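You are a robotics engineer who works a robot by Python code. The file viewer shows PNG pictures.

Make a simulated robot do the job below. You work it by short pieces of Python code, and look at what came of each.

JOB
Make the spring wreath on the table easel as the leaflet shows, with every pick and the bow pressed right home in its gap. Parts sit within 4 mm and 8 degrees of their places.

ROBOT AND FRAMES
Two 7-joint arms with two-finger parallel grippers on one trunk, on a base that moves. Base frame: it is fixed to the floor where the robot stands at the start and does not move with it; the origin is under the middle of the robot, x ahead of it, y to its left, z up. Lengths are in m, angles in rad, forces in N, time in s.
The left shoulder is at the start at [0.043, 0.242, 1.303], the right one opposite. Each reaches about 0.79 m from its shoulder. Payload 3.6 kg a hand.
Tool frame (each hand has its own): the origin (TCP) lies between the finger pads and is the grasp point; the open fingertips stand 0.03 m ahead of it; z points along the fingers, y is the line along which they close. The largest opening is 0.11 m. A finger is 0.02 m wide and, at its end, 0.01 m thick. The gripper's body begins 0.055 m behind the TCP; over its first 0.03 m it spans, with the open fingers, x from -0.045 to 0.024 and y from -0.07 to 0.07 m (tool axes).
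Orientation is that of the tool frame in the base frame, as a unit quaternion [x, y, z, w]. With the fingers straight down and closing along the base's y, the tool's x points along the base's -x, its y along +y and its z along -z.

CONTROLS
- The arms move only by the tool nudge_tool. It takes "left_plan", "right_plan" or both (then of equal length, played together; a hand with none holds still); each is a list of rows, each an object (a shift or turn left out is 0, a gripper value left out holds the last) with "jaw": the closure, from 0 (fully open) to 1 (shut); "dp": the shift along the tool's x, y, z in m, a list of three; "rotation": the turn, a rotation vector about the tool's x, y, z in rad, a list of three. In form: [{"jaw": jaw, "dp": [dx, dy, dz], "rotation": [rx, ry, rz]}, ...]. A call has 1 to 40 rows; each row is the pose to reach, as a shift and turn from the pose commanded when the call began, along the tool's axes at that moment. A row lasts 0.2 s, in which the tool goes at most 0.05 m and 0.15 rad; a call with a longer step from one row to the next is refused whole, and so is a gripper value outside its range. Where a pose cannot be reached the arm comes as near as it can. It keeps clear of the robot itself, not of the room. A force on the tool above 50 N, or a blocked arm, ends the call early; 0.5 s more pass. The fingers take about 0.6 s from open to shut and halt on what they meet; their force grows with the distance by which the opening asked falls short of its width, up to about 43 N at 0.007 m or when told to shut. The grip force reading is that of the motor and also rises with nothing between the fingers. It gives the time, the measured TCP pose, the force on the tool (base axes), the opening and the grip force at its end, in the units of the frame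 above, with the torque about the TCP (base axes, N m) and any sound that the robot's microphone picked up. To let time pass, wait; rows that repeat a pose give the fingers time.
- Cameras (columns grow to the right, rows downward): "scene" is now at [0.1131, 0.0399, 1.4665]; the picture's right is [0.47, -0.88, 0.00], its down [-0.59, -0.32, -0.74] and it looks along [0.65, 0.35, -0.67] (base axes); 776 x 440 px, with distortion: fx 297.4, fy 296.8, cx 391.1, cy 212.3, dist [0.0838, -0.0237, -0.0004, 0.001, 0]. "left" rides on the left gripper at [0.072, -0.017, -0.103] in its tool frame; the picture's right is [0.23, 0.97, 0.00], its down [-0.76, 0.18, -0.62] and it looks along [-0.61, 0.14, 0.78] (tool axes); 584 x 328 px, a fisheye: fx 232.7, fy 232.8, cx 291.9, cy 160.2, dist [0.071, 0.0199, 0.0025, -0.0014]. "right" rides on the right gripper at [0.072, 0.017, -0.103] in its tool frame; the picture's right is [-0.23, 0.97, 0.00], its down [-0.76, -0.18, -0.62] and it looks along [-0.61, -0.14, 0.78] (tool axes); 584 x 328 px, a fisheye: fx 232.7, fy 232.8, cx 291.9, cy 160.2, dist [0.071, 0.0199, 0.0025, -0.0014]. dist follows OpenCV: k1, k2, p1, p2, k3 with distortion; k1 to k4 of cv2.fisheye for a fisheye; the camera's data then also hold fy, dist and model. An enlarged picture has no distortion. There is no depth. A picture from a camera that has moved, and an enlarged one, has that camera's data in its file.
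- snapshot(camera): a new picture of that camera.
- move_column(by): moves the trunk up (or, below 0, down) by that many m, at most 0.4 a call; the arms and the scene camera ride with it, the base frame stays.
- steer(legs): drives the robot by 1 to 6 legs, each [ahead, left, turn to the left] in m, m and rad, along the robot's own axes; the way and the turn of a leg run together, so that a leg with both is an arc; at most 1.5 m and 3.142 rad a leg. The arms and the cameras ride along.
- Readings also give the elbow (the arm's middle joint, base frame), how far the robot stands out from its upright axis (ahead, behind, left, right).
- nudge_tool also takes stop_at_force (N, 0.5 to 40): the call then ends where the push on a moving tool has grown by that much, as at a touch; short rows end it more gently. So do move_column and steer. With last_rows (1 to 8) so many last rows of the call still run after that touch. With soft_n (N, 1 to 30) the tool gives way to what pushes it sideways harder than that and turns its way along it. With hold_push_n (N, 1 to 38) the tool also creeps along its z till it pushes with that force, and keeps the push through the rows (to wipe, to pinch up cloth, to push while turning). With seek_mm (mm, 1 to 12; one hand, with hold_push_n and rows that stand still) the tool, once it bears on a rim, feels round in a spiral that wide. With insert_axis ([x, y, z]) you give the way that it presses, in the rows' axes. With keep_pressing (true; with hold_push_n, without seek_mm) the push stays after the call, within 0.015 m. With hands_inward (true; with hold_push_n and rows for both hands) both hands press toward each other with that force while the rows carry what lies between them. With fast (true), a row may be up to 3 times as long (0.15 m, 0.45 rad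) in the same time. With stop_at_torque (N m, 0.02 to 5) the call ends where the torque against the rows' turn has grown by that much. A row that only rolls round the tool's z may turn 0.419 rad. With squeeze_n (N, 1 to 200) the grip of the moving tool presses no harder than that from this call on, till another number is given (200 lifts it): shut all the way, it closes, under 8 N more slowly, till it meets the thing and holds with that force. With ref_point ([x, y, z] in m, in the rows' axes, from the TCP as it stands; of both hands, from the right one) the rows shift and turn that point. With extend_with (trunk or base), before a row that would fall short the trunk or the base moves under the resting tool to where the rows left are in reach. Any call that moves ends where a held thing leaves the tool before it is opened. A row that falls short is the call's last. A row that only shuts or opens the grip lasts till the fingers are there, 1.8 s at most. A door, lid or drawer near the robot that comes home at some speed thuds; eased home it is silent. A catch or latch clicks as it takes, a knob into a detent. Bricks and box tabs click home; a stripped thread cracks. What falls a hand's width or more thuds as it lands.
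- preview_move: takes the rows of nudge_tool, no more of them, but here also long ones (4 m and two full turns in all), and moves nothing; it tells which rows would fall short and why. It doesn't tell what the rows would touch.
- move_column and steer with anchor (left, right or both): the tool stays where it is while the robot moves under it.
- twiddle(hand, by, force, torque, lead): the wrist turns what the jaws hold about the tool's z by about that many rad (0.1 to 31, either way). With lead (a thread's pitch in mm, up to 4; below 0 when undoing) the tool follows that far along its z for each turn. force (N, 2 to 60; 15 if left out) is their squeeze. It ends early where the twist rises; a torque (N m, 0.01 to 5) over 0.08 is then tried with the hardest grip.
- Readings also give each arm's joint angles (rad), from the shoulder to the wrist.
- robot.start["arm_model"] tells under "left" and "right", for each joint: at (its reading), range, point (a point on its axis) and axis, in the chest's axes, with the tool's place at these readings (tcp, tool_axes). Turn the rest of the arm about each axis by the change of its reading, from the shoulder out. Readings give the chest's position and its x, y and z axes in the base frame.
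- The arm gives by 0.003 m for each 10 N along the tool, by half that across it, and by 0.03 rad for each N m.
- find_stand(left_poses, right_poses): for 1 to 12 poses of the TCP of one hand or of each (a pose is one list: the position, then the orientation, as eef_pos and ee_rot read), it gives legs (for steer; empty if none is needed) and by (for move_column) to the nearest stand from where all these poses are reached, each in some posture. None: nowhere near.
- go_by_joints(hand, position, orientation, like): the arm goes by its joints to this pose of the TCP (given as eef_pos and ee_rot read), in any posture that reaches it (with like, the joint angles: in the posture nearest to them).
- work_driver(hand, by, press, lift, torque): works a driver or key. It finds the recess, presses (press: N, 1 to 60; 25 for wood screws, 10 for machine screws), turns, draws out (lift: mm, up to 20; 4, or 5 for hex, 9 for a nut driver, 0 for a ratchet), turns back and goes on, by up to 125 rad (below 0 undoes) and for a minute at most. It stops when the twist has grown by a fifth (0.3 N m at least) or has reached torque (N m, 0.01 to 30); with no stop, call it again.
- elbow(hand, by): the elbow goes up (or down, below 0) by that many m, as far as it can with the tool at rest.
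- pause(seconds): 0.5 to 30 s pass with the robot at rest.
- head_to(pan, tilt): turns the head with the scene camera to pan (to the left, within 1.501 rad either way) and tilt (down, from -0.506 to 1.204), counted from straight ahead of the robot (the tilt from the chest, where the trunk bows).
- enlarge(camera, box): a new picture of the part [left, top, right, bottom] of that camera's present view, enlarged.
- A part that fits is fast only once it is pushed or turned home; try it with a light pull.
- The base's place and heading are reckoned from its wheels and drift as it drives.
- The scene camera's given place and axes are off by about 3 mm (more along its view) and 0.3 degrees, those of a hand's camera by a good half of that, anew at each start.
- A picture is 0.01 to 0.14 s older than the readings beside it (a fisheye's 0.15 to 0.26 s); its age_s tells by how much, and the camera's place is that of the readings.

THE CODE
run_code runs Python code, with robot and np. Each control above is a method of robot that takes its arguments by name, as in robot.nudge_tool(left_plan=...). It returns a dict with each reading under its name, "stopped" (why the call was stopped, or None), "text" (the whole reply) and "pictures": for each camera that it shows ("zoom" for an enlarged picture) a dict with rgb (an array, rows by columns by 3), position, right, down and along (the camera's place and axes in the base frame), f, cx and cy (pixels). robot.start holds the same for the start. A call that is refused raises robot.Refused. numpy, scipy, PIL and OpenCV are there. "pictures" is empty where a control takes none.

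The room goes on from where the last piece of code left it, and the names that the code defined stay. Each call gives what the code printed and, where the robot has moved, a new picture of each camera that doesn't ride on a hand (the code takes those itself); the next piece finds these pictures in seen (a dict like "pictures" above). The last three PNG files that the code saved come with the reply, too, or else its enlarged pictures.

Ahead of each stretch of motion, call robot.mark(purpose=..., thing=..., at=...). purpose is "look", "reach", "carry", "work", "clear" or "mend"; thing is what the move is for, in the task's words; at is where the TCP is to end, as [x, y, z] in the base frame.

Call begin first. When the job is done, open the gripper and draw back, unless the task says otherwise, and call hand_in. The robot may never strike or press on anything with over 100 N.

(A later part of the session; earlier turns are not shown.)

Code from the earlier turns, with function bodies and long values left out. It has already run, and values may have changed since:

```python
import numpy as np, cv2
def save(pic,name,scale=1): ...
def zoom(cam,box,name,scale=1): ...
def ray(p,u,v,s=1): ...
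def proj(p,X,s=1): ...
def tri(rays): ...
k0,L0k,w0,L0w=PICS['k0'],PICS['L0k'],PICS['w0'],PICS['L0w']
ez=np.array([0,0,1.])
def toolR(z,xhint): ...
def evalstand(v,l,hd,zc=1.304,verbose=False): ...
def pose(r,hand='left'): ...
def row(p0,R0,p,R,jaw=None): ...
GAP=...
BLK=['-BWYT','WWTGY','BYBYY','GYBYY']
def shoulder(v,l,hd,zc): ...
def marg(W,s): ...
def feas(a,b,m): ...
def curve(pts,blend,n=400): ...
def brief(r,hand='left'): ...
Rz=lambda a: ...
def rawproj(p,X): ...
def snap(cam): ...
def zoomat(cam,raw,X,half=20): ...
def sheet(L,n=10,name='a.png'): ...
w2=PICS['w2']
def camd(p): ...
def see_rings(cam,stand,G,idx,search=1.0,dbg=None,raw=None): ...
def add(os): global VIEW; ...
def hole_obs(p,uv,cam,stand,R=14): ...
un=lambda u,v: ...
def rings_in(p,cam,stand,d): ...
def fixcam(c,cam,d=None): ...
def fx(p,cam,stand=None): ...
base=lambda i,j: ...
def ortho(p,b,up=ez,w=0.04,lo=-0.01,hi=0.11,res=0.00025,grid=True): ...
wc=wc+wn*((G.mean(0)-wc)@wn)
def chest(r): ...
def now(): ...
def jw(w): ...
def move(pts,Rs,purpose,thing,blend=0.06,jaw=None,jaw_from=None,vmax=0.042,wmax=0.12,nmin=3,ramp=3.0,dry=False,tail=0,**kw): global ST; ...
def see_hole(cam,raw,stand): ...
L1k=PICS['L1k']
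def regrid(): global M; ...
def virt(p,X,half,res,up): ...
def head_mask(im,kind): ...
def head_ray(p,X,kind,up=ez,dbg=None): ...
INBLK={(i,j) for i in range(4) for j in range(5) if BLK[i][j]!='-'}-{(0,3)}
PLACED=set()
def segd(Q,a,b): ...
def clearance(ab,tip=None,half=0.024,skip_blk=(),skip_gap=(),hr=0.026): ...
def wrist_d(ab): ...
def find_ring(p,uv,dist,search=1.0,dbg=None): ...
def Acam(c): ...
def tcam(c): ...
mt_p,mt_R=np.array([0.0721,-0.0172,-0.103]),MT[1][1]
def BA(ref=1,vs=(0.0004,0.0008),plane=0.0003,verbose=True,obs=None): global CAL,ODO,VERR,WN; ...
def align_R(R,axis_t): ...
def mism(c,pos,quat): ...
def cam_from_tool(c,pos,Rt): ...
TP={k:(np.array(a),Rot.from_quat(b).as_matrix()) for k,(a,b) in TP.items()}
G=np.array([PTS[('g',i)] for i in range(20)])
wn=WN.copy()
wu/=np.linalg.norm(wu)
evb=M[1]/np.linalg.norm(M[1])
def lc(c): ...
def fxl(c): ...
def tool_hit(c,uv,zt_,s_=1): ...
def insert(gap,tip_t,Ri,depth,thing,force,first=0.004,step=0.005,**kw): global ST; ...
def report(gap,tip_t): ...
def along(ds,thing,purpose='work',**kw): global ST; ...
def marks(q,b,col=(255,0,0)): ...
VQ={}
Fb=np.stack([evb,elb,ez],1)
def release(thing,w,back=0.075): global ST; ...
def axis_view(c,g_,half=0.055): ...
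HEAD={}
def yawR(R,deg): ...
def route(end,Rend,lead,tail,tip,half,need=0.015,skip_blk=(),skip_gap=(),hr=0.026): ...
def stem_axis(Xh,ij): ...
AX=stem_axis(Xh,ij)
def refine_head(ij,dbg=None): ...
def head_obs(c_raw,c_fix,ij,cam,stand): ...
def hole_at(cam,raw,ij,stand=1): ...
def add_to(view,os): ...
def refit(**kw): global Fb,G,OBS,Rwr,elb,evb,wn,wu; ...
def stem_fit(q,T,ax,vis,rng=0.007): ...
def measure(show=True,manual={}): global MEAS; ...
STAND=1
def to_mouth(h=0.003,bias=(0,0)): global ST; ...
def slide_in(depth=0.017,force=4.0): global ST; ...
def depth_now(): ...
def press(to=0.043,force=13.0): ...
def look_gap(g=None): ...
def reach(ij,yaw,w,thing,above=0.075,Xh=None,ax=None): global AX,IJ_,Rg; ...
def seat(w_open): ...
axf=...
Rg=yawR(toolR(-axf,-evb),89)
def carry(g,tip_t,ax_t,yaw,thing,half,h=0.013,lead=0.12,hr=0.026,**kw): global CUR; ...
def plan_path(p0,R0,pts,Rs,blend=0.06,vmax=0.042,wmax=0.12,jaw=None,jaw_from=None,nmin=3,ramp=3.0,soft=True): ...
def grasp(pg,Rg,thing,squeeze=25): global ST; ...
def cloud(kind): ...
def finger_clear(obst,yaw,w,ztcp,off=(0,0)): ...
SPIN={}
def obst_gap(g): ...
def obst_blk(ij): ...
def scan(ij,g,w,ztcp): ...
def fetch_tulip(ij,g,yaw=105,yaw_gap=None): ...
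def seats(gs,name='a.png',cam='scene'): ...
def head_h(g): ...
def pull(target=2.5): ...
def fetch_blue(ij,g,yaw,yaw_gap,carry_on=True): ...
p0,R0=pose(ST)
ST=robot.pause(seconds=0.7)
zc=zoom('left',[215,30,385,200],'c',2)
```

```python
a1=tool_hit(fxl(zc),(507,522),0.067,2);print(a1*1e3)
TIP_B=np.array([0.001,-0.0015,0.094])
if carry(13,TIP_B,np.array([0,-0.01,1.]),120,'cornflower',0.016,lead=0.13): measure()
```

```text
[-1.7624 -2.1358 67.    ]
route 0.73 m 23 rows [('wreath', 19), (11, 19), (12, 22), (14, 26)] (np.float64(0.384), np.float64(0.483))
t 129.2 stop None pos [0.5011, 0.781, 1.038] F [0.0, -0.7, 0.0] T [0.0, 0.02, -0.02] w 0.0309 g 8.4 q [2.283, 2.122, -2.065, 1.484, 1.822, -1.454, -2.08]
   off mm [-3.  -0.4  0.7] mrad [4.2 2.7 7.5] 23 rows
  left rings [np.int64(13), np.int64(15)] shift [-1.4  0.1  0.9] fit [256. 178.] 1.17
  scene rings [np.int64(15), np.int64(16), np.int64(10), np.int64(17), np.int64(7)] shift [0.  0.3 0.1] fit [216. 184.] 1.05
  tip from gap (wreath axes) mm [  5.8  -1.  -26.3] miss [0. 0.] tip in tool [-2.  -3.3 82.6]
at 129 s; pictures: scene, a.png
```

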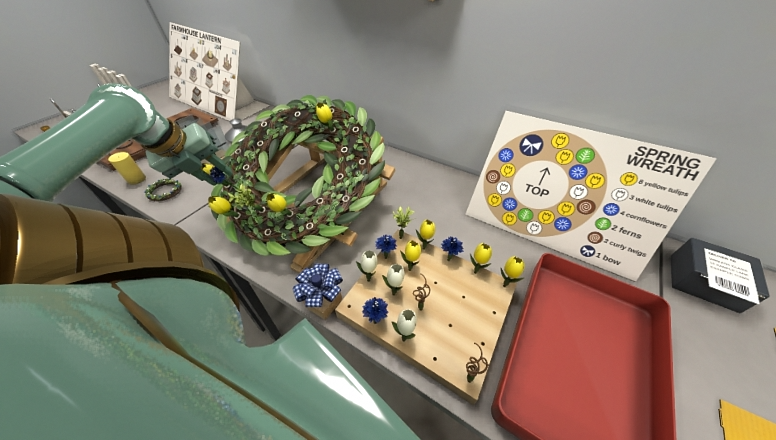

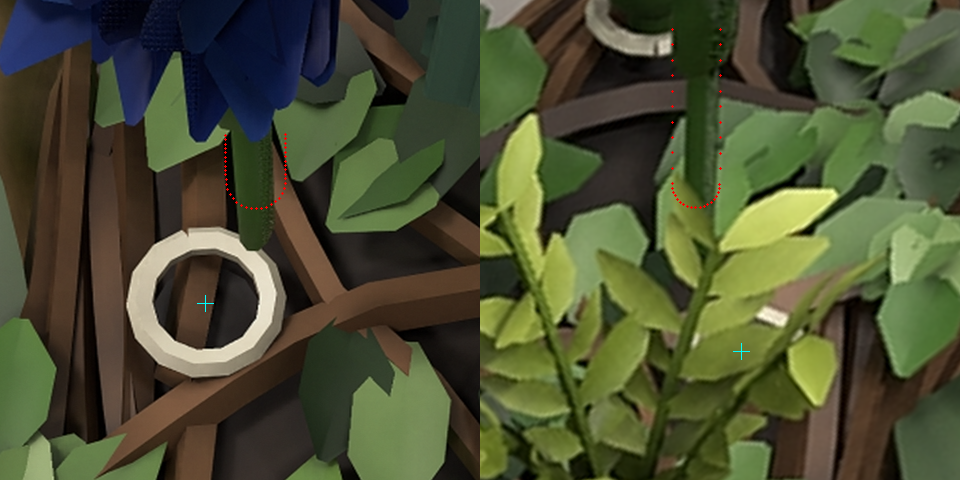

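```python
measure(show=False,manual={'left':(256.5,220),'scene':(222,254)})
```

```text
left rings [np.int64(13), np.int64(15)] shift [-1.4  0.1  0.9] fit [256. 220.] 1.18
  scene rings [np.int64(15), np.int64(16), np.int64(10), np.int64(17), np.int64(7)] shift [0.  0.3 0.1] fit [222. 254.] 1.03
  tip from gap (wreath axes) mm [  5.9  -1.1 -14.5] miss [0.5 0.5] tip in tool [-2.2 -3.4 94.4]
at 129 s; pictures: 547_zoom.png, 548_zoom.png, 549_zoom.png
```

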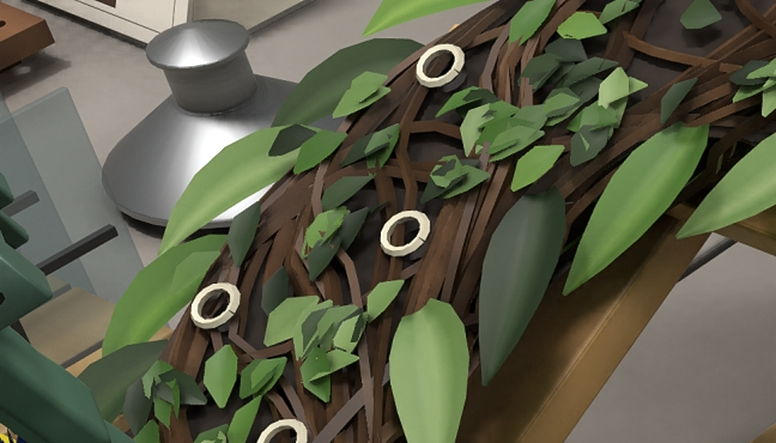

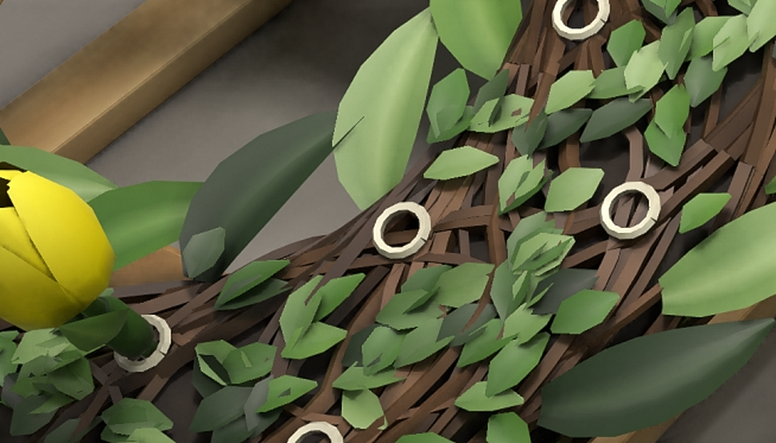

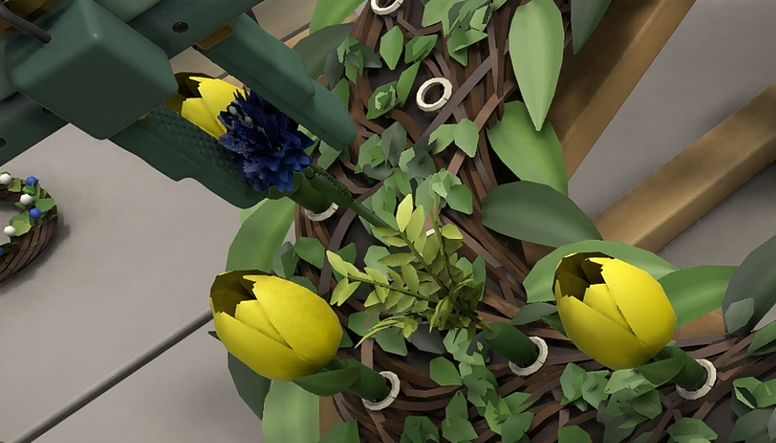

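```python
def slide_in(depth=0.017,force=4.0,**kw):
    global ST
    g=CUR['g'];CUR['tip']=MEAS['tip'];p0,R0=pose(ST);h0_=-MEAS['rel'][2];lat=(G[g]+wn*h0_-wu*0.0007)-(p0+R0@CUR['tip']);n=max(1,int(np.ceil(np.linalg.norm(lat)/0.004)))
    hm=min(h0_,max(0.004,h0_-0.002*n));rows=[row(p0,R0,p0+lat*(k+1)/n-wn*(h0_-hm)*(k+1)/n,R0) for k in range(n)]
    m=int(np.ceil((hm+depth)/0.005));rows+=[row(p0,R0,p0+lat-wn*(h0_-h),R0) for h in np.linspace(hm,-depth,m+1)[1:]]
    robot.mark(purpose='work',thing=CUR['thing'],at=(G[g]-wn*depth-R0@CUR['tip']).tolist());ST=robot.nudge_tool(left_plan=rows,stop_at_force=force,**kw);report(G[g],CUR['tip'])
    return ST['stopped'] is None or depth_now()>0.012
def press(to=0.043,force=13.0,**kw):
    d0=depth_now();n=int(np.ceil((to-d0)/0.003));along(list(np.linspace(0,to-d0,n+1)[1:]),CUR['thing'],stop_at_force=force,**kw);report(G[CUR['g']],CUR['tip'])
if slide_in(): press(squeeze_n=18)
look_gap()
```

```text
t 131.3 stop None | tip xy [ 0.5 -1.7] depth 16.1 F(wreath axes) [-1.1  1.  -2.9] T [-0.06 -0.08  0.01] w 0.0309 g 9.2 []
t 133.8 stop stopped in row 9 (left hand): the force on the tool changed by as much as was asked; the commanded pose now lies on the row's line, as far along as the tool got | tip xy [1.  0.7] depth 34.2 F(wreath axes) [ 0.5  0.1 -5.4] T [0.03 0.08 0.02] w 0.027 g 15.0 [('heard', 'snap')]
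at 134 s; pictures: scene, a.png
```

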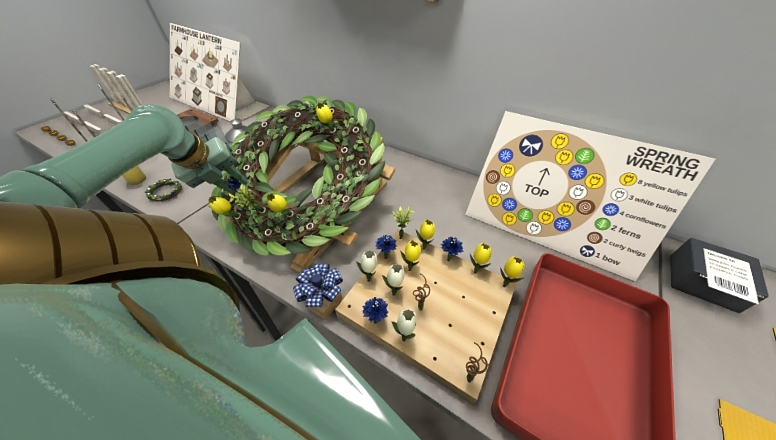

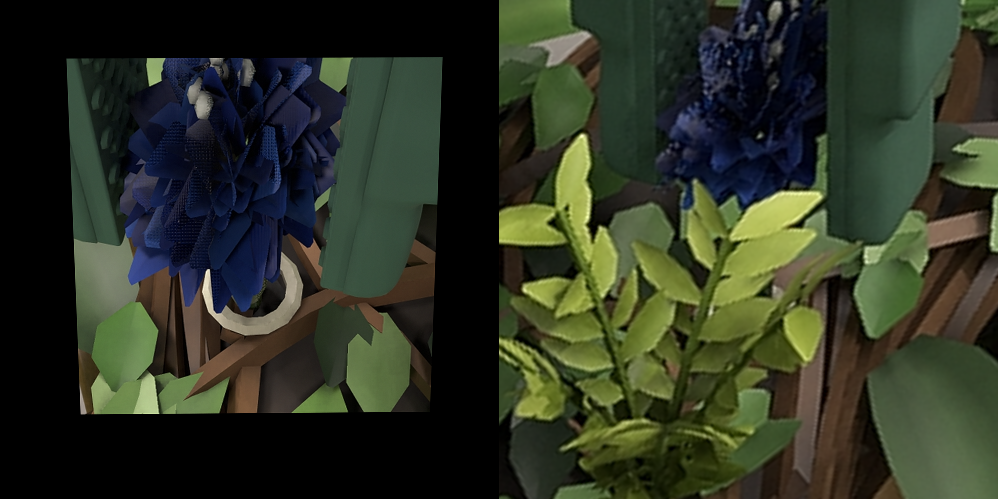

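```python
F,d=pull();release('cornflower',0.062,back=0.085);PLACED.add(13)
scan((1,1),10,0.05,0.079);scan((1,0),10,0.05,0.079)
z=zoomat('left',snap('left'),G[13]+wn*0.05,55);save(z,'c.png')
```

```text
t 134.7 stop None | tip xy [1.1 0.9] depth 34.0 F(wreath axes) [0.8 2.3 3.3] T [-0.13  0.04 -0.01] w 0.0271 g 15.4 []
t 136.4 stop None pos [0.4915, 0.7818, 1.078] F [-0.3, -0.3, 0.5] T [-0.04, 0.01, 0.0] w 0.0624 g 0.1 q [2.22, 2.126, -1.92, 1.525, 1.894, -1.576, -2.025]
yaw   [0, 15, 30, 45, 60, 75, 90, 105, 120, 135, 150, 165]
block (1, 1) [-2, 5, 8, 16, 11, 8, 9, 8, 11, 9, -1, -1]
gap   10 [2, -4, -4, -4, -4, -2, 7, 6, 8, 9, 17, 6]
yaw   [0, 15, 30, 45, 60, 75, 90, 105, 120, 135, 150, 165]
block (1, 0) [-2, -1, -1, 9, 12, 9, 11, 9, 10, 9, 8, 5]
gap   10 [2, -4, -4, -4, -4, -2, 7, 6, 8, 9, 17, 6]
at 136 s; pictures: scene, c.png
```

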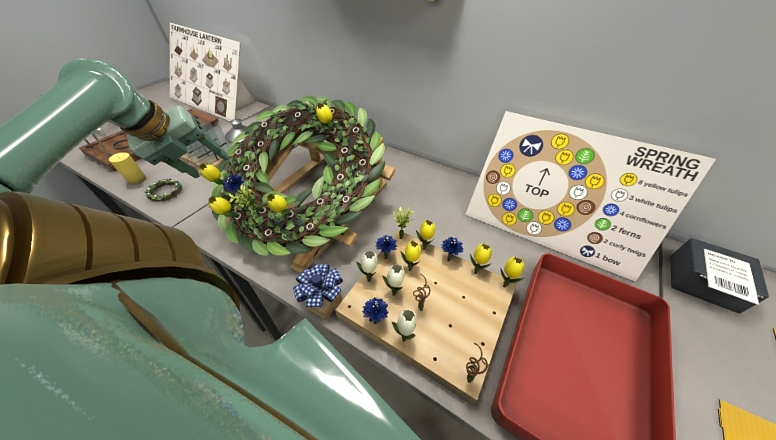

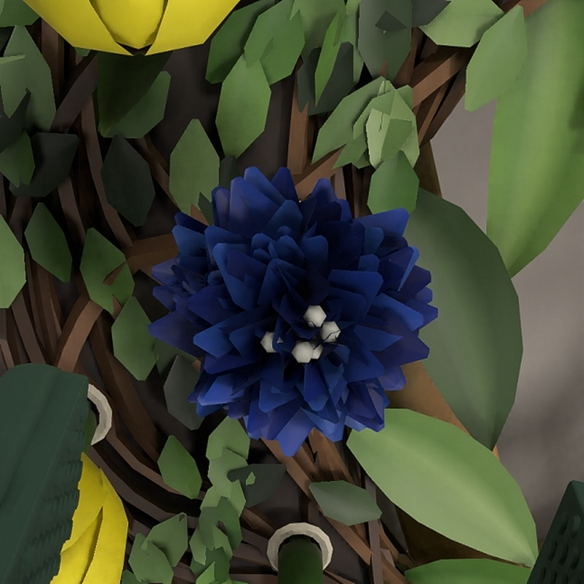

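```python
TIP_T=np.array([0.0,-0.004,0.106])
fetch_tulip((1,1),10)
```

```text
route 0.5 m 17 rows [(9, 15), (13, 17), (11, 17), (12, 28)] (np.float64(0.308), np.float64(0.443))
t 140.2 stop None pos [0.6143, 0.3356, 0.9994] F [0.1, -0.6, 0.7] T [0.0, -0.02, 0.02] w 0.0503 g 0.2 q [1.712, 1.011, -2.08, 2.108, 1.796, -1.405, -0.14]
   off mm [ 1.   0.3 -2.1] mrad [ 4.5 -0.8 -1. ] 17 rows
head refined by [ 0.8 -0.   0. ] [37. 40.]
t 143.0 stop None pos [0.6117, 0.3338, 0.9369] F [0.4, -0.1, -0.3] T [0.01, 0.01, 0.01] w 0.0361 g 24.5 q [1.56, 0.958, -2.112, 2.019, 1.616, -1.255, -0.162]
   off in tool mm [-1.9 -0.4 -0.3] 
route 0.57 m 19 rows [((1, 0), 20), (9, 22), ((1, 2), 33), ((2, 1), 33)] (np.float64(0.275), np.float64(0.355))
t 147.3 stop None pos [0.4636, 0.6444, 1.0206] F [0.7, 0.1, -0.4] T [-0.02, 0.04, -0.01] w 0.0354 g 24.0 q [2.11, 2.412, -2.061, 2.093, 1.625, -1.4, -1.492]
   off mm [-1.9 -0.5 -2.7] mrad [-4.6  4.4  6.6] 19 rows
  left rings [np.int64(6), np.int64(5)] shift [ 0.2  1.8 -0.2] fit [212. 234.] 1.58
  scene rings [np.int64(10), np.int64(8), np.int64(7), np.int64(6), np.int64(5), np.int64(15)] shift [-0.1  0.1  0.3] fit [266. 239.] 1.67
  tip from gap (wreath axes) mm [  0.3   0.6 -10.4] miss [0.2 0.2] tip in tool [  1.7  -1.2 106.9]
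at 147 s; pictures: scene, a.png
```

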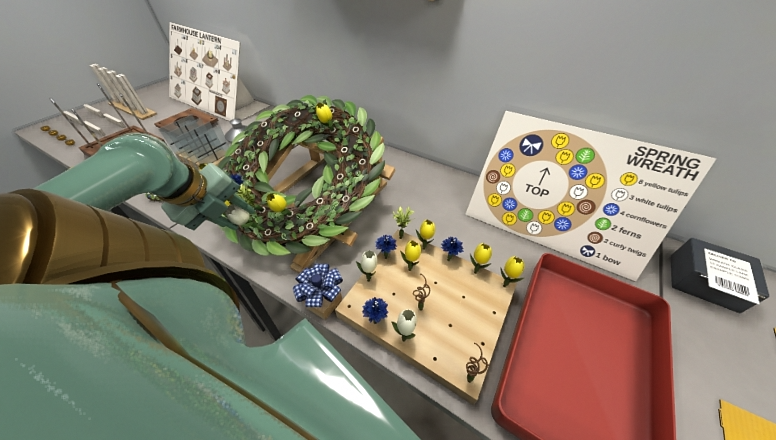

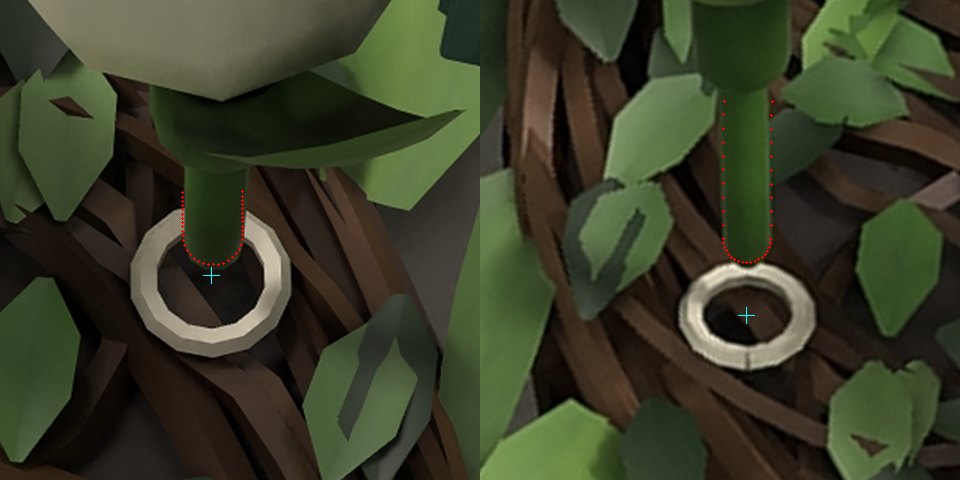

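```python
def seat(w_open,back=0.075,**kw):
    if not slide_in(): print('met the rim');look_gap();return False
    press(**kw);snapped=ST.get('heard')
    if not snapped or depth_now()<0.030: print('no snap');look_gap();return False
    F,d=pull()
    if d<0.029: print('pull doubtful');look_gap();return False
    release(CUR['thing'],w_open,back);PLACED.add(CUR['g']);seats([CUR['g'],1,9],'b.png');return True
ok=seat(0.046)
scan((2,0),3,0.064,0.068);scan((3,2),8,0.064,0.068)
```

```text
t 149.1 stop None | tip xy [-1.   1.2] depth 16.4 F(wreath axes) [ 0.6 -0.3 -2.5] T [ 0.04  0.01 -0.01] w 0.0354 g 23.8 []
t 151.5 stop stopped in row 9 (left hand): the force on the tool changed by as much as was asked; the commanded pose now lies on the row's line, as far along as the tool got | tip xy [-1.1  1.3] depth 33.3 F(wreath axes) [ 2.   0.9 -4.7] T [-0.02  0.14 -0.03] w 0.0352 g 22.7 [('heard', 'snap')]
t 152.3 stop None | tip xy [-0.9  0.7] depth 33.6 F(wreath axes) [ 0.3 -0.1  4.4] T [-0.06  0.11 -0.01] w 0.0352 g 23.4 []
t 154.8 stop None pos [0.4497, 0.6398, 1.0505] F [-0.5, -0.2, -0.3] T [-0.01, 0.0, 0.03] w 0.0462 g 0.0 q [1.895, 2.403, -1.909, 2.157, 1.714, -1.312, -1.496]
yaw   [0, 15, 30, 45, 60, 75, 90, 105, 120, 135, 150, 165]
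block (2, 0) [-3, -3, -1, 9, 4, 1, -4, -4, 2, 10, 4, -1]
gap   3 [18, 6, 1, 1, 4, 17, 27, 35, 44, 45, 37, 28]
yaw   [0, 15, 30, 45, 60, 75, 90, 105, 120, 135, 150, 165]
block (3, 2) [-3, -3, -1, 9, 18, 27, 36, 27, 18, 9, -1, -3]
gap   8 [-3, -1, 0, 11, 23, 32, 37, 29, 20, 11, 2, -3]
at 155 s; pictures: scene, b.png
```

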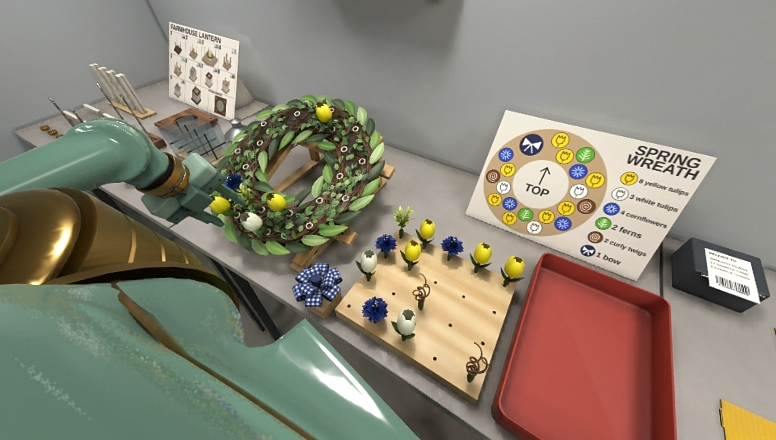

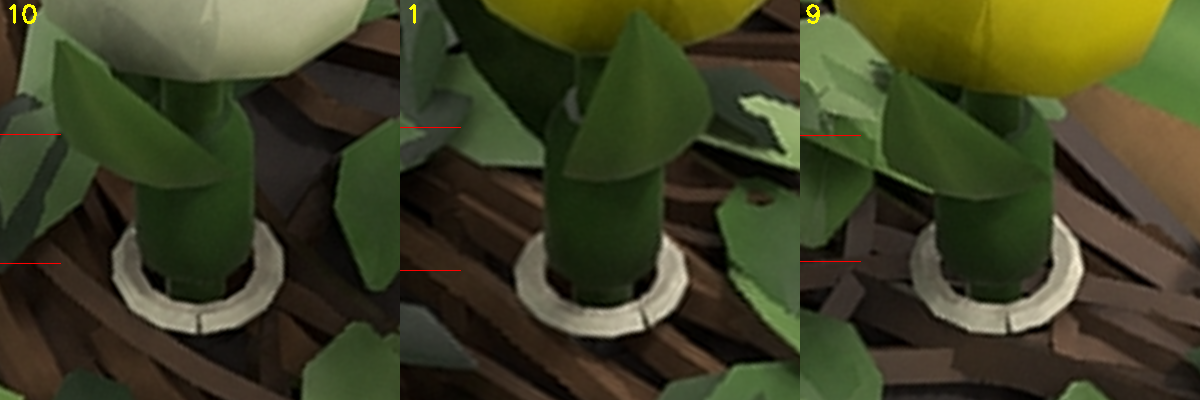

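```python
def seats(gs,name='a.png',cam='scene',n=6):
    """each pick at its eyelet, with the collar's lower rim drawn where a pick at its stop has it"""
    raw=snap(cam);L=[]
    for g in gs:
        z=zoomat(cam,raw,G[g]+wn*0.005,25)
        if z is None: continue
        c=fx(lc(z) if cam=='left' else z,cam,STAND);q=virt(c,G[g]+wn*0.004,0.012,0.00008,wn);im=q['rgb']
        im[:]=np.clip(255*(im/255.)**0.6,0,255).astype(np.uint8);cv2.putText(im,str(g),(5,22),0,0.8,(255,255,0),2)
        d=q['position']-G[g];d-=wn*(d@wn);d/=np.linalg.norm(d);s_=np.cross(wn,d)
        for r_,h,col,aa in((0.0085,0,(0,200,255),np.linspace(-2.2,2.2,21)),(0.0042,0.0026,(255,0,0),np.linspace(-1.5,1.5,9))):
            for a in aa: u=proj(q,G[g]+wn*h+r_*(np.cos(a)*d+np.sin(a)*s_));cv2.circle(im,(int(round(u[0])),int(round(u[1]))),1,col,-1)
        L.append(im)
    sheet(L,min(n,len(L)),name)
seats([14,1,9,11,12,10])
```

```text
at 155 s; pictures: a.png
```

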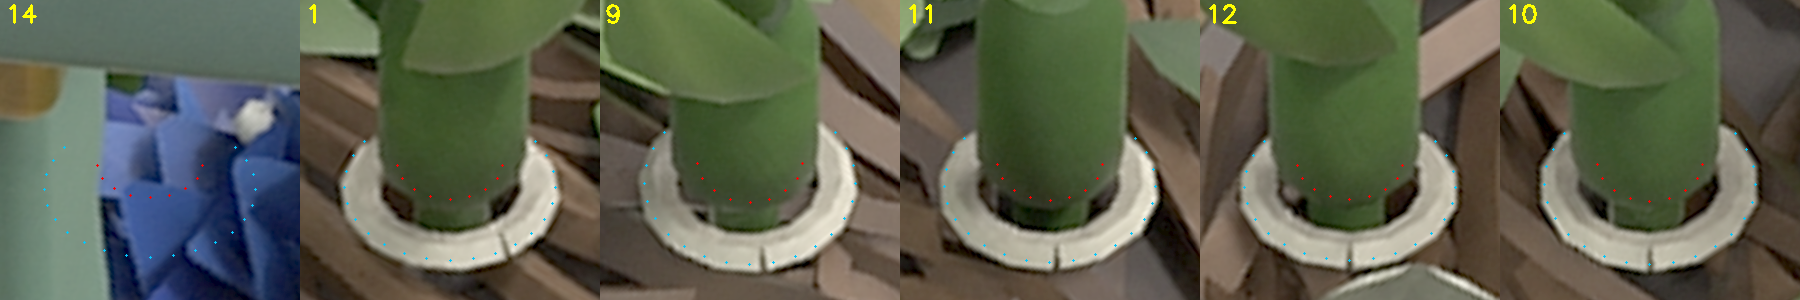

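```python
def seat(w_open,back=0.075,**kw):
    if not slide_in(): print('met the rim');look_gap();return False
    press(**kw);snapped=ST.get('heard')
    if not snapped or depth_now()<0.030 or ST['stopped'] is None: print('no snap or no stop');look_gap();return False
    release(CUR['thing'],w_open,back);PLACED.add(CUR['g']);seats([CUR['g'],1,9],'b.png');return True
def grasp(pg,Rg,thing,squeeze=25,jaw=1.0,wait=0):
    global ST
    p0,R0=pose(ST)
    rows,_=plan_path(p0,R0,[pg-Rg[:,2]*0.04,pg],[Rg,Rg],blend=0.02,vmax=0.03,soft=False)
    rows+=[dict(rows[-1],jaw=jaw)]*(1+wait)
    pv=robot.preview_move(left_plan=rows)['text']
    if 'every row is in reach' not in pv: print(pv);return
    robot.mark(purpose='reach',thing=thing,at=pg.tolist())
    ST=robot.nudge_tool(left_plan=rows,squeeze_n=squeeze);brief(ST);p,R=pose(ST);print('   off in tool mm',(Rg.T@(p-pg)*1e3).round(1),ST.get('heard',''))
    return ST
def stem_fit(q,T,ax,vis,rng=0.007):
    lab=cv2.GaussianBlur(cv2.cvtColor(q['rgb'],cv2.COLOR_RGB2LAB).astype(np.float32),(0,0),1.0);im=cv2.GaussianBlur(q['rgb'].astype(np.float32),(0,0),1.0)
    R_,G_,B_=im[...,0]+1,im[...,1]+1,im[...,2]+1;green=np.clip((G_/R_-1.08)/0.15,0,1)*np.clip((G_/B_-1.35)/0.35,0,1)*np.clip((125-G_)/25,0,1)
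    c0=proj(q,T);d=proj(q,T-ax*vis)-c0;Lp=np.linalg.norm(d);d/=Lp;n=np.array([d[1],-d[0]]);rp=0.003*q['f']/((T-q['position'])@q['along'])
    k_=CUR.get('squash',1.0);yv=pose(ST)[1][:,1];yn=yv@(n[0]*q['right']+n[1]*q['down']);kn=np.sqrt(1-(1-k_**2)*yn**2)
    a=np.radians(np.linspace(-90,90,19));N=np.vstack([np.outer(np.sin(a),n*kn)-np.outer(np.cos(a),d),np.tile(n*kn,(10,1)),np.tile(-n*kn,(10,1))]);s_=np.linspace(0.1,1,10)*Lp
    Bc=np.vstack([np.zeros((19,2)),np.outer(s_,d),np.outer(s_,d)]);k=int(rng*rp/0.003);sc=np.zeros((2*k+1,2*k+1),np.float32)
    def sh(A,pt): return cv2.getRectSubPix(A,(2*k+1,2*k+1),(float(pt[0]),float(pt[1])))
    for b,nn in zip(Bc,N):
        pi,po=c0+b+nn*rp*0.75,c0+b+nn*rp*1.25;gi=sh(green,pi)
        sc+=np.clip(np.linalg.norm(sh(lab,pi)-sh(lab,po),axis=2)/18,0,1)*(0.3+gi)+0.5*sh(green,c0+b+nn*rp*0.4)-0.3*sh(green,po)
    iy,ix=np.unravel_index(np.argmax(cv2.GaussianBlur(sc,(0,0),1)),sc.shape);c=c0+[ix-k,iy-k]
    return c,(Bc+N*rp+c),sc.max()/len(N)
def fetch_blue(ij,g,yaw,yaw_gap):
    assert BLK[ij[0]][ij[1]]==GAP[g][0]=='B' and g not in PLACED
    ax=ez+Fb@[0.01,-0.005,0];ax/=np.linalg.norm(ax)
    if not reach(ij,yaw,0.066,'cornflower',above=0.085,ax=ax): return
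    dbg=[];Xh=refine_head(ij,dbg)
    if np.linalg.norm(Xh-HEAD[ij])>0.0045: sheet(dbg,1,'b.png');print('head not where expected');return
    grasp(Xh+AX*0.013,Rg,'cornflower',squeeze=13,jaw=jw(0.018),wait=3);INBLK.discard(ij);SPIN[g]=yaw_gap-yaw
    if not(0.025<ST['left_gripper_width']<0.045): zoom('left',[215,30,385,200],'c',1);return
    if carry(g,TIP_B,np.array([0,0,1.]),yaw_gap,'cornflower',0.016,lead=0.13): CUR['squash']=ST['left_gripper_width']/0.052;measure()
TIP_B=np.array([-0.001,-0.002,0.0945])
fetch_blue((2,0),3,135,128)
```

```text
route 0.36 m 14 rows [(9, 18), (10, 21), ('wreath', 22), ((2, 0), 35)] (np.float64(0.305), np.float64(0.41))
t 157.9 stop None pos [0.6725, 0.4148, 0.9969] F [-0.8, -0.7, -0.1] T [0.01, -0.01, 0.01] w 0.0664 g 0.0 q [1.614, 1.117, -1.922, 1.84, 1.885, -1.456, -1.018]
   off mm [1.7 1.  2.2] mrad [-0.8  1.9  0.7] 14 rows
head refined by [ 2.6 -0.6  0. ] [54. 51.]
t 161.8 stop None pos [0.6729, 0.4151, 0.922] F [-0.2, -0.1, 0.2] T [0.04, -0.01, 0.0] w 0.0421 g 9.0 q [1.429, 1.04, -1.922, 1.71, 1.735, -1.265, -1.089]
   off in tool mm [ 1.2 -0.5  0.7] 
route 0.41 m 15 rows [('wreath', 15), (1, 36), ((2, 1), 38), ((3, 0), 39)] (np.float64(0.401), np.float64(0.47))
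t 164.9 stop None pos [0.7249, 0.633, 1.1235] F [-0.2, 0.3, -0.8] T [-0.01, -0.02, 0.02] w 0.0298 g 11.4 q [1.695, 1.464, -1.669, 1.546, 1.836, -1.333, -1.574]
   off mm [-0.8 -0.4 -0.1] mrad [ 2.  -0.9 -8.3] 15 rows
  left rings [np.int64(2)] shift [-0.2  0.7 -0.3] fit [244. 203.] 1.58
  scene rings [np.int64(3), np.int64(2), np.int64(4), np.int64(5), np.int64(6)] shift [ 0.3  0.5 -0.1] fit [227. 243.] 1.37
  tip from gap (wreath axes) mm [  2.7  -2.  -15.4] miss [0.5 0.5] tip in tool [-3.5 -2.5 92.3]
at 165 s; pictures: scene, a.png
```

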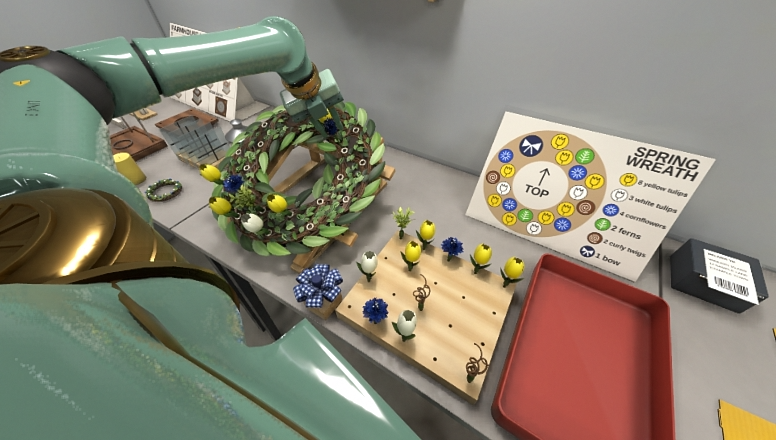

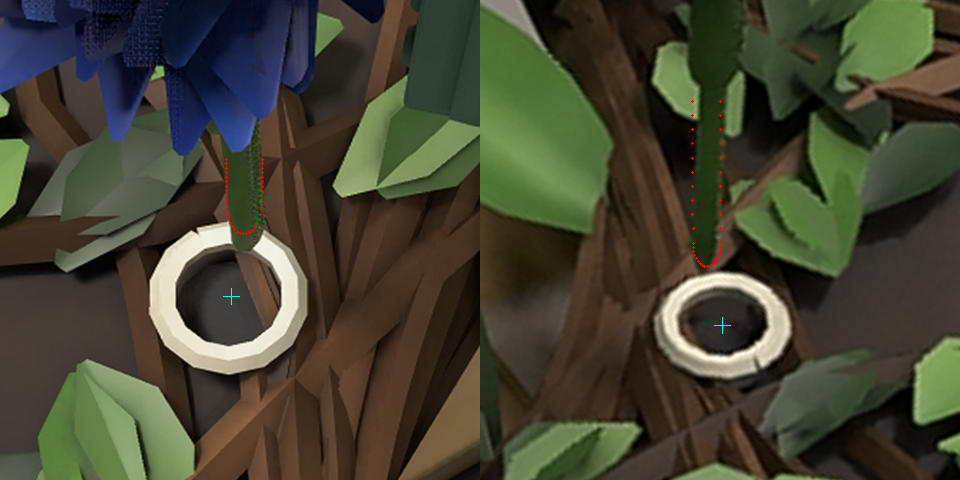

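```python
measure(show=False,manual={'left':(248,218),'scene':(228,243)})
ok=seat(0.062,back=0.085,squeeze_n=18)
scan((3,0),2,0.076,0.078)
b=base(3,0);rs=snap('scene');X=b+ez*0.06;c5=fixcam(cam_from_tool(L1k,*TP[5]),'left')
VQ[(3,0)]=[virt(p_,X,0.05,0.0002,ez) for p_ in (fx(zoomat('scene',rs,X,36),'scene'),c5)];sheet([marks(q,b) for q in VQ[(3,0)]],2)
```

```text
left rings [np.int64(2)] shift [-0.2  0.7 -0.3] fit [248. 218.] 1.58
  scene rings [np.int64(3), np.int64(2), np.int64(4), np.int64(5), np.int64(6)] shift [ 0.3  0.5 -0.1] fit [228. 243.] 1.36
  tip from gap (wreath axes) mm [  2.5  -1.  -14.1] miss [0.1 0.1] tip in tool [-2.5 -3.1 93.6]
t 166.8 stop None | tip xy [ 0.8 -0.8] depth 16.4 F(wreath axes) [ 0.2  0.4 -2.1] T [-0.04 -0.03  0.02] w 0.0294 g 10.6 []
t 169.4 stop stopped in row 9 (left hand): the force on the tool changed by as much as was asked; the commanded pose now lies on the row's line, as far along as the tool got | tip xy [-0.5  0.3] depth 33.9 F(wreath axes) [ 1.8  1.5 -4.7] T [-0.01  0.09 -0.01] w 0.0275 g 15.3 [('heard', 'snap')]
t 172.0 stop None pos [0.7123, 0.6321, 1.1535] F [0.6, 0.0, -0.2] T [0.01, 0.02, 0.0] w 0.0623 g 0.1 q [1.705, 1.499, -1.583, 1.593, 1.88, -1.454, -1.527]
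yaw   [0, 15, 30, 45, 60, 75, 90, 105, 120, 135, 150, 165]
block (3, 0) [-5, -5, -1, 9, 19, 29, 39, 37, 26, 15, 1, -7]
gap   2 [-7, 5, 18, 7, -5, -11, -10, -8, 0, -3, -9, -8]
at 172 s; pictures: scene, b.png, a.png
```

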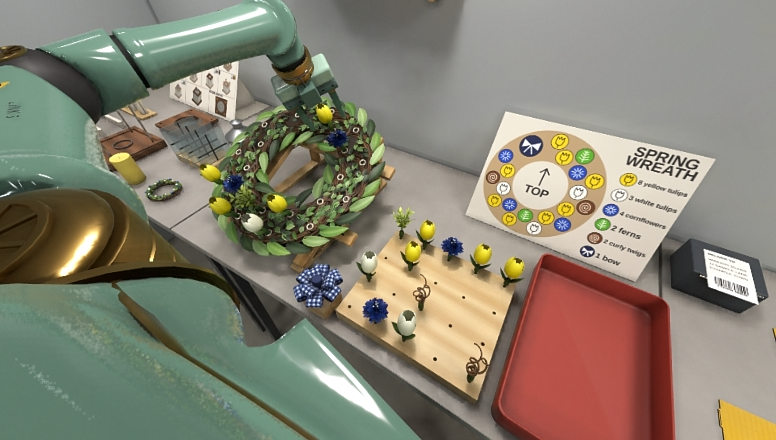

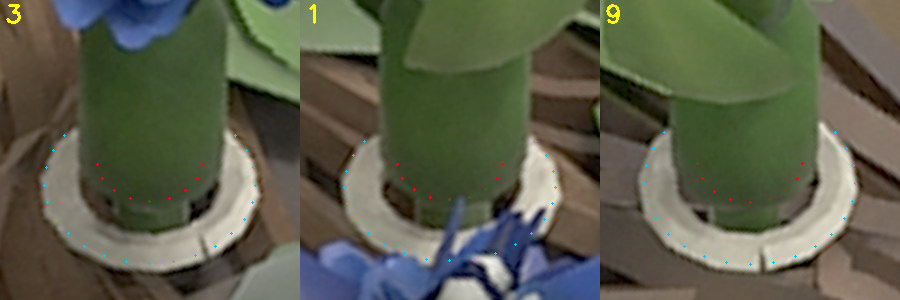

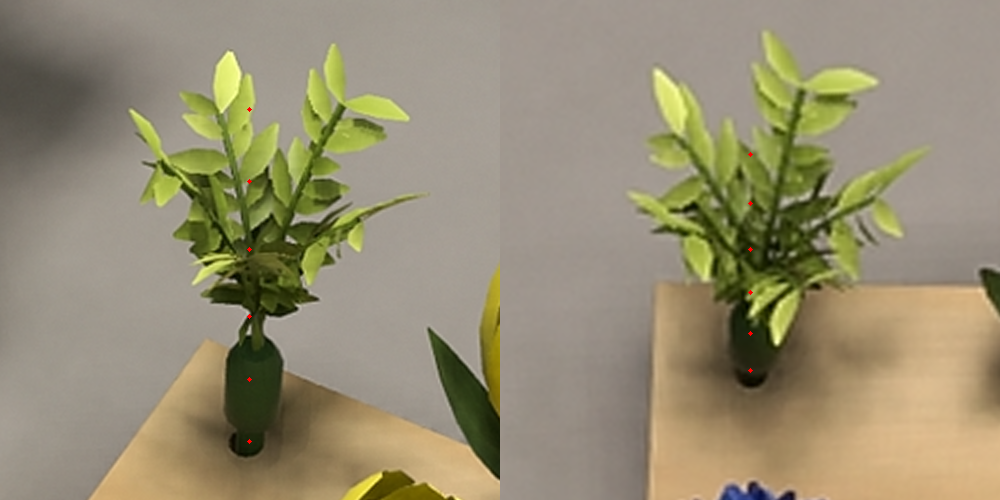

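```python
Xf=b+Fb@[0.001,-0.003,0.078]
if reach((3,0),89,0.082,'fern',above=0.070,Xh=Xf,ax=axf):
    rl=snap('left');zf=zoomat('left',rl,b+ez*0.06,75);c=fxl(zf);im=np.ascontiguousarray(zf['rgb'].astype(np.uint8))
    for pt in ([-30.6,-5.4,82.8],[32.4,-2.6,91],[10.7,-34.5,84.3],[28.7,18.8,82.1],[0,0,0]): cv2.drawMarker(im,tuple(int(round(a)) for a in proj(c,b+Fb@np.array(pt)/1e3)),(255,0,0),0,10)
    sheet([cv2.resize(im,None,fx=1.5,fy=1.5,interpolation=cv2.INTER_CUBIC)],1)
```

```text
route 0.29 m 13 rows [(3, 17), ('wreath', 27), ((3, 0), 47), ((2, 1), 60)] (np.float64(0.444), np.float64(0.485))
t 174.8 stop None pos [0.7458, 0.4222, 1.0055] F [0.1, -0.5, 0.2] T [0.02, -0.01, -0.01] w 0.0822 g 0.0 q [1.517, 0.934, -1.754, 1.477, 1.991, -1.571, -0.361]
   off mm [-0.7 -1.1  1.8] mrad [ 1.7  3.2 -4.2] 13 rows
at 175 s; pictures: scene, a.png
```

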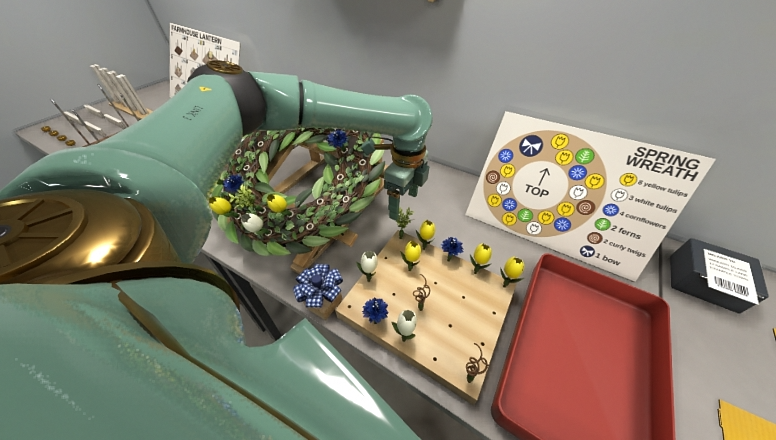

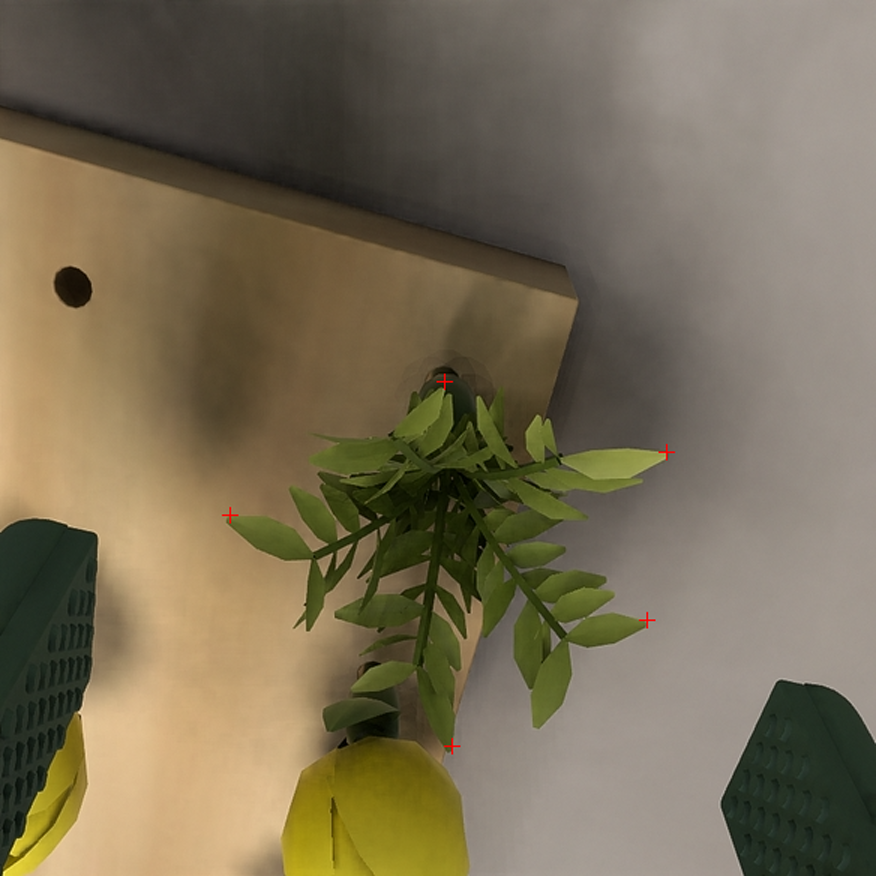

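```python
Rg=yawR(toolR(-axf,-evb),89);pg=b+Fb@[0.001,-0.0035,0.078]
cam=pg+Rg@mt_p;print('lens',cam,'over the wreath plane',(cam-G[4])@wn,'radius',np.linalg.norm(np.cross(cam-wc,wn)))
w2f=fx(w2,'scene');w0f=fx(w0,'scene',0)
for a,bb in(((1207,364),(1189,273)),((1184,457),(1180,356)),((1153,543),(1167,430)),((1127,381),(1124,296)),((1263,402),(1239,308))):
    X,e=tri([ray(w2f,*a,2),ray(w0f,*bb,2)]);print(X,(e*1e3).round(1),'h',round((X-G[4])@wn*1e3),'r',round(np.linalg.norm(np.cross(X-wc,wn))*1e3),'in tool at grasp',(Rg.T@(X-pg)*1e3).round())
p,R=pose(ST);rs=snap('scene');z=zoomat('scene',rs,p+R@mt_p,45);c=fx(z,'scene');im=np.ascontiguousarray(z['rgb'].astype(np.uint8))
for pt,col in((mt_p,(255,0,0)),(mt_p+[0,0,0.02],(0,255,255)),(mt_p+[0.03,0,0],(255,255,0))): cv2.drawMarker(im,tuple(int(round(a)) for a in proj(c,p+R@pt)),col,0,10)
sheet([im],1)
```

```text
lens [0.7174 0.4903 1.0382] over the wreath plane 0.042494273141255846 radius 0.24324920344345607
[0.7998 0.5302 1.023 ] [0. 0.] h -7 r 241 in tool at grasp [ 96.  71. -89.]
[0.7657 0.5156 0.9953] [0.3 0.3] h -18 r 233 in tool at grasp [ 88.  36. -61.]
[0.7242 0.4978 0.9795] [0.2 0.2] h -14 r 235 in tool at grasp [ 77.  -8. -44.]
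[0.7661 0.5494 1.0218] [1.3 1.3] h 4 r 207 in tool at grasp [121.  42. -87.]
[0.8231 0.5153 0.9949] [0.6 0.6] h -41 r 261 in tool at grasp [ 77.  92. -62.]
at 175 s; pictures: a.png
```

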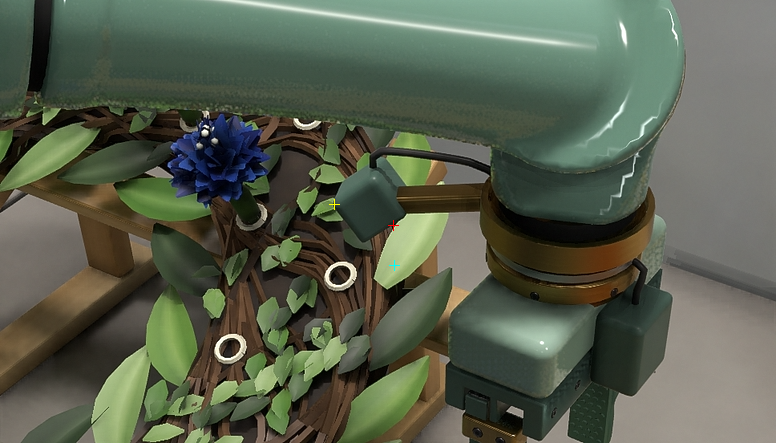

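```python
grasp(pg,Rg,'fern',squeeze=22);INBLK.discard((3,0))
if 0.058<ST['left_gripper_width']<0.066:
    SPIN[2]=30-89
    if carry(2,np.array([0.002,0.0015,0.1055]),np.array([0,0,1.]),30,'fern',0.031,h=0.015,hr=0.035): measure()
```

```text
t 177.5 stop None pos [0.7461, 0.4246, 0.9334] F [-1.7, 0.4, 0.7] T [-0.01, 0.07, 0.02] w 0.0623 g 20.8 q [1.375, 0.867, -1.773, 1.349, 1.885, -1.386, -0.464]
   off in tool mm [0.8 1.2 0.3] 
route 0.44 m 19 rows [('wreath', 17), (3, 23), (1, 26), ((3, 1), 26)] (np.float64(0.475), np.float64(0.521))
t 181.6 stop None pos [0.7796, 0.6432, 1.1627] F [0.5, 0.5, 1.7] T [0.02, 0.01, -0.04] w 0.0623 g 20.7 q [1.738, 1.274, -1.628, 1.264, 1.92, -1.429, 0.063]
   off mm [ 0.6 -1.5  0.7] mrad [ 5.4 -2.9 -2.6] 19 rows
  left rings [np.int64(4), np.int64(19)] shift [-0.6 -0.2 -1. ] fit [264. 236.] 1.68
  scene rings [np.int64(2), np.int64(4), np.int64(5), np.int64(19), np.int64(6)] shift [ 0.4  0.6 -0.1] fit [222. 260.] 1.76
  tip from gap (wreath axes) mm [  1.2  -3.5 -16.3] miss [1.2 1.2] tip in tool [  2.7  -1.6 104.7]
at 182 s; pictures: scene, a.png
```

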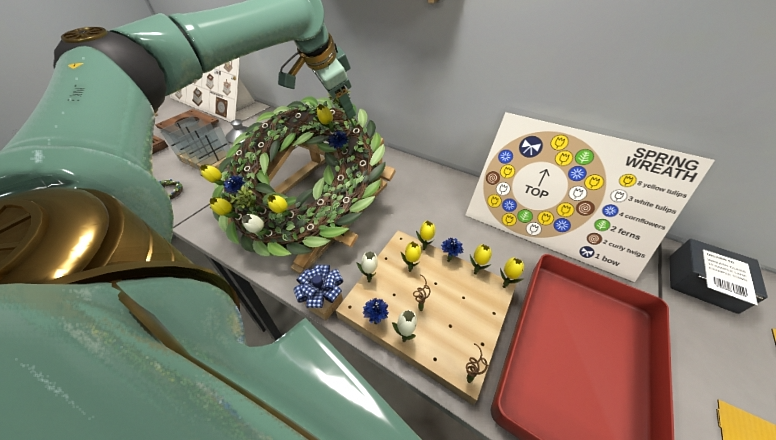

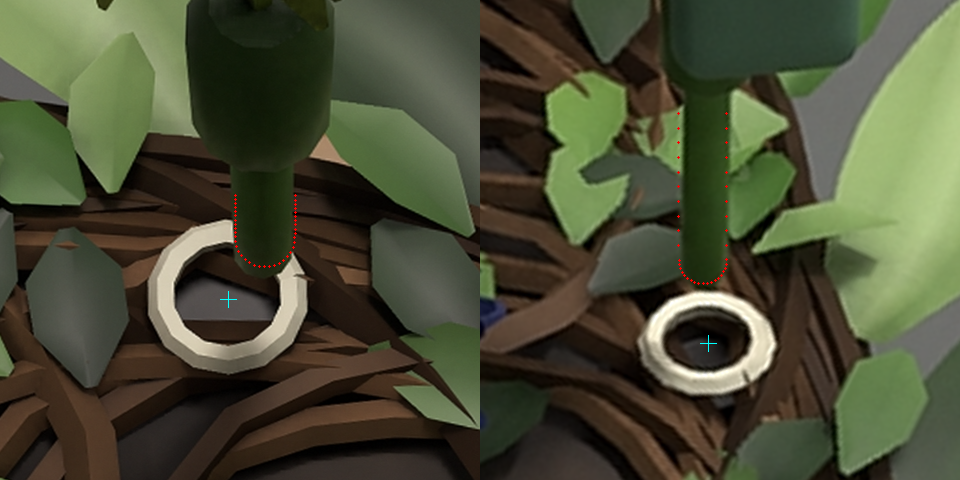

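```python
measure(show=False,manual={'left':(265,245)})
ok=seat(0.073)
TIP_B=np.array([-0.002,-0.0025,0.094])
if ok: fetch_blue((3,2),8,90,90)
```

```text
left rings [np.int64(4), np.int64(19)] shift [-0.6 -0.2 -1. ] fit [265. 245.] 1.66
  scene rings [np.int64(2), np.int64(4), np.int64(5), np.int64(19), np.int64(6)] shift [ 0.4  0.6 -0.1] fit [224. 260.] 1.76
  tip from gap (wreath axes) mm [  1.8  -3.4 -16. ] miss [0.7 0.7] tip in tool [  3.3  -1.8 105. ]
t 183.7 stop None | tip xy [ 3.  -0.2] depth 16.7 F(wreath axes) [ 0.2 -1.4 -2.3] T [ 0.11 -0.    0.  ] w 0.0623 g 21.0 []
t 186.2 stop stopped in row 9 (left hand): the force on the tool changed by as much as was asked; the commanded pose now lies on the row's line, as far along as the tool got | tip xy [ 1.  -0.3] depth 34.3 F(wreath axes) [ 0.3  0.3 -5.3] T [ 0.07  0.   -0.02] w 0.0623 g 20.7 [('heard', 'snap')]
t 188.7 stop None pos [0.7699, 0.6453, 1.1842] F [-0.3, -0.1, -0.5] T [0.0, -0.02, -0.02] w 0.073 g 0.1 q [1.812, 1.304, -1.641, 1.299, 1.95, -1.508, 0.094]
route 0.44 m 17 rows [(2, 16), ((3, 2), 35), (1, 36), (3, 37)] (np.float64(0.46), np.float64(0.501))
t 192.4 stop None pos [0.7679, 0.292, 0.9976] F [-0.5, -0.5, -1.2] T [0.02, 0.02, 0.0] w 0.066 g 0.0 q [1.499, 0.644, -1.751, 1.429, 1.963, -1.553, -0.133]
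   off mm [ 1.1 -0.   3. ] mrad [-6.8 -2.5  2.2] 17 rows
head refined by [2.7 0.2 0. ] [54. 53.]
t 197.5 stop None pos [0.7673, 0.2939, 0.9213] F [-1.8, 0.2, 1.2] T [-0.03, 0.05, 0.0] w 0.0334 g 9.3 q [1.342, 0.579, -1.745, 1.283, 1.829, -1.422, -0.232]
   off in tool mm [ 1.2 -1.2  1.4] 
route 0.53 m 18 rows [((3, 1), 18), (9, 23), ((3, 3), 29), ('wreath', 31)] (np.float64(0.286), np.float64(0.504))
t 201.4 stop None pos [0.5382, 0.5698, 1.0355] F [-0.5, -0.4, 1.1] T [0.0, 0.01, -0.02] w 0.0287 g 10.3 q [1.751, 2.019, -2.014, 2.246, 1.419, -1.148, -0.724]
   off mm [ 1.1  1.7 -0.2] mrad [-0.1  4.6  0.1] 18 rows
  left rings [np.int64(7), np.int64(6), np.int64(5), np.int64(4)] shift [ 0.2 -1.3 -0.4] fit [222. 222.] 1.51
  scene rings [np.int64(8), np.int64(7), np.int64(6), np.int64(5), np.int64(4)] shift [0.2 0.3 0.2] fit [249. 236.] 1.64
  tip from gap (wreath axes) mm [ -2.4  -0.1 -15. ] miss [0.4 0.4] tip in tool [-3.6 -0.9 91.3]
at 201 s; pictures: scene, b.png, a.png
```

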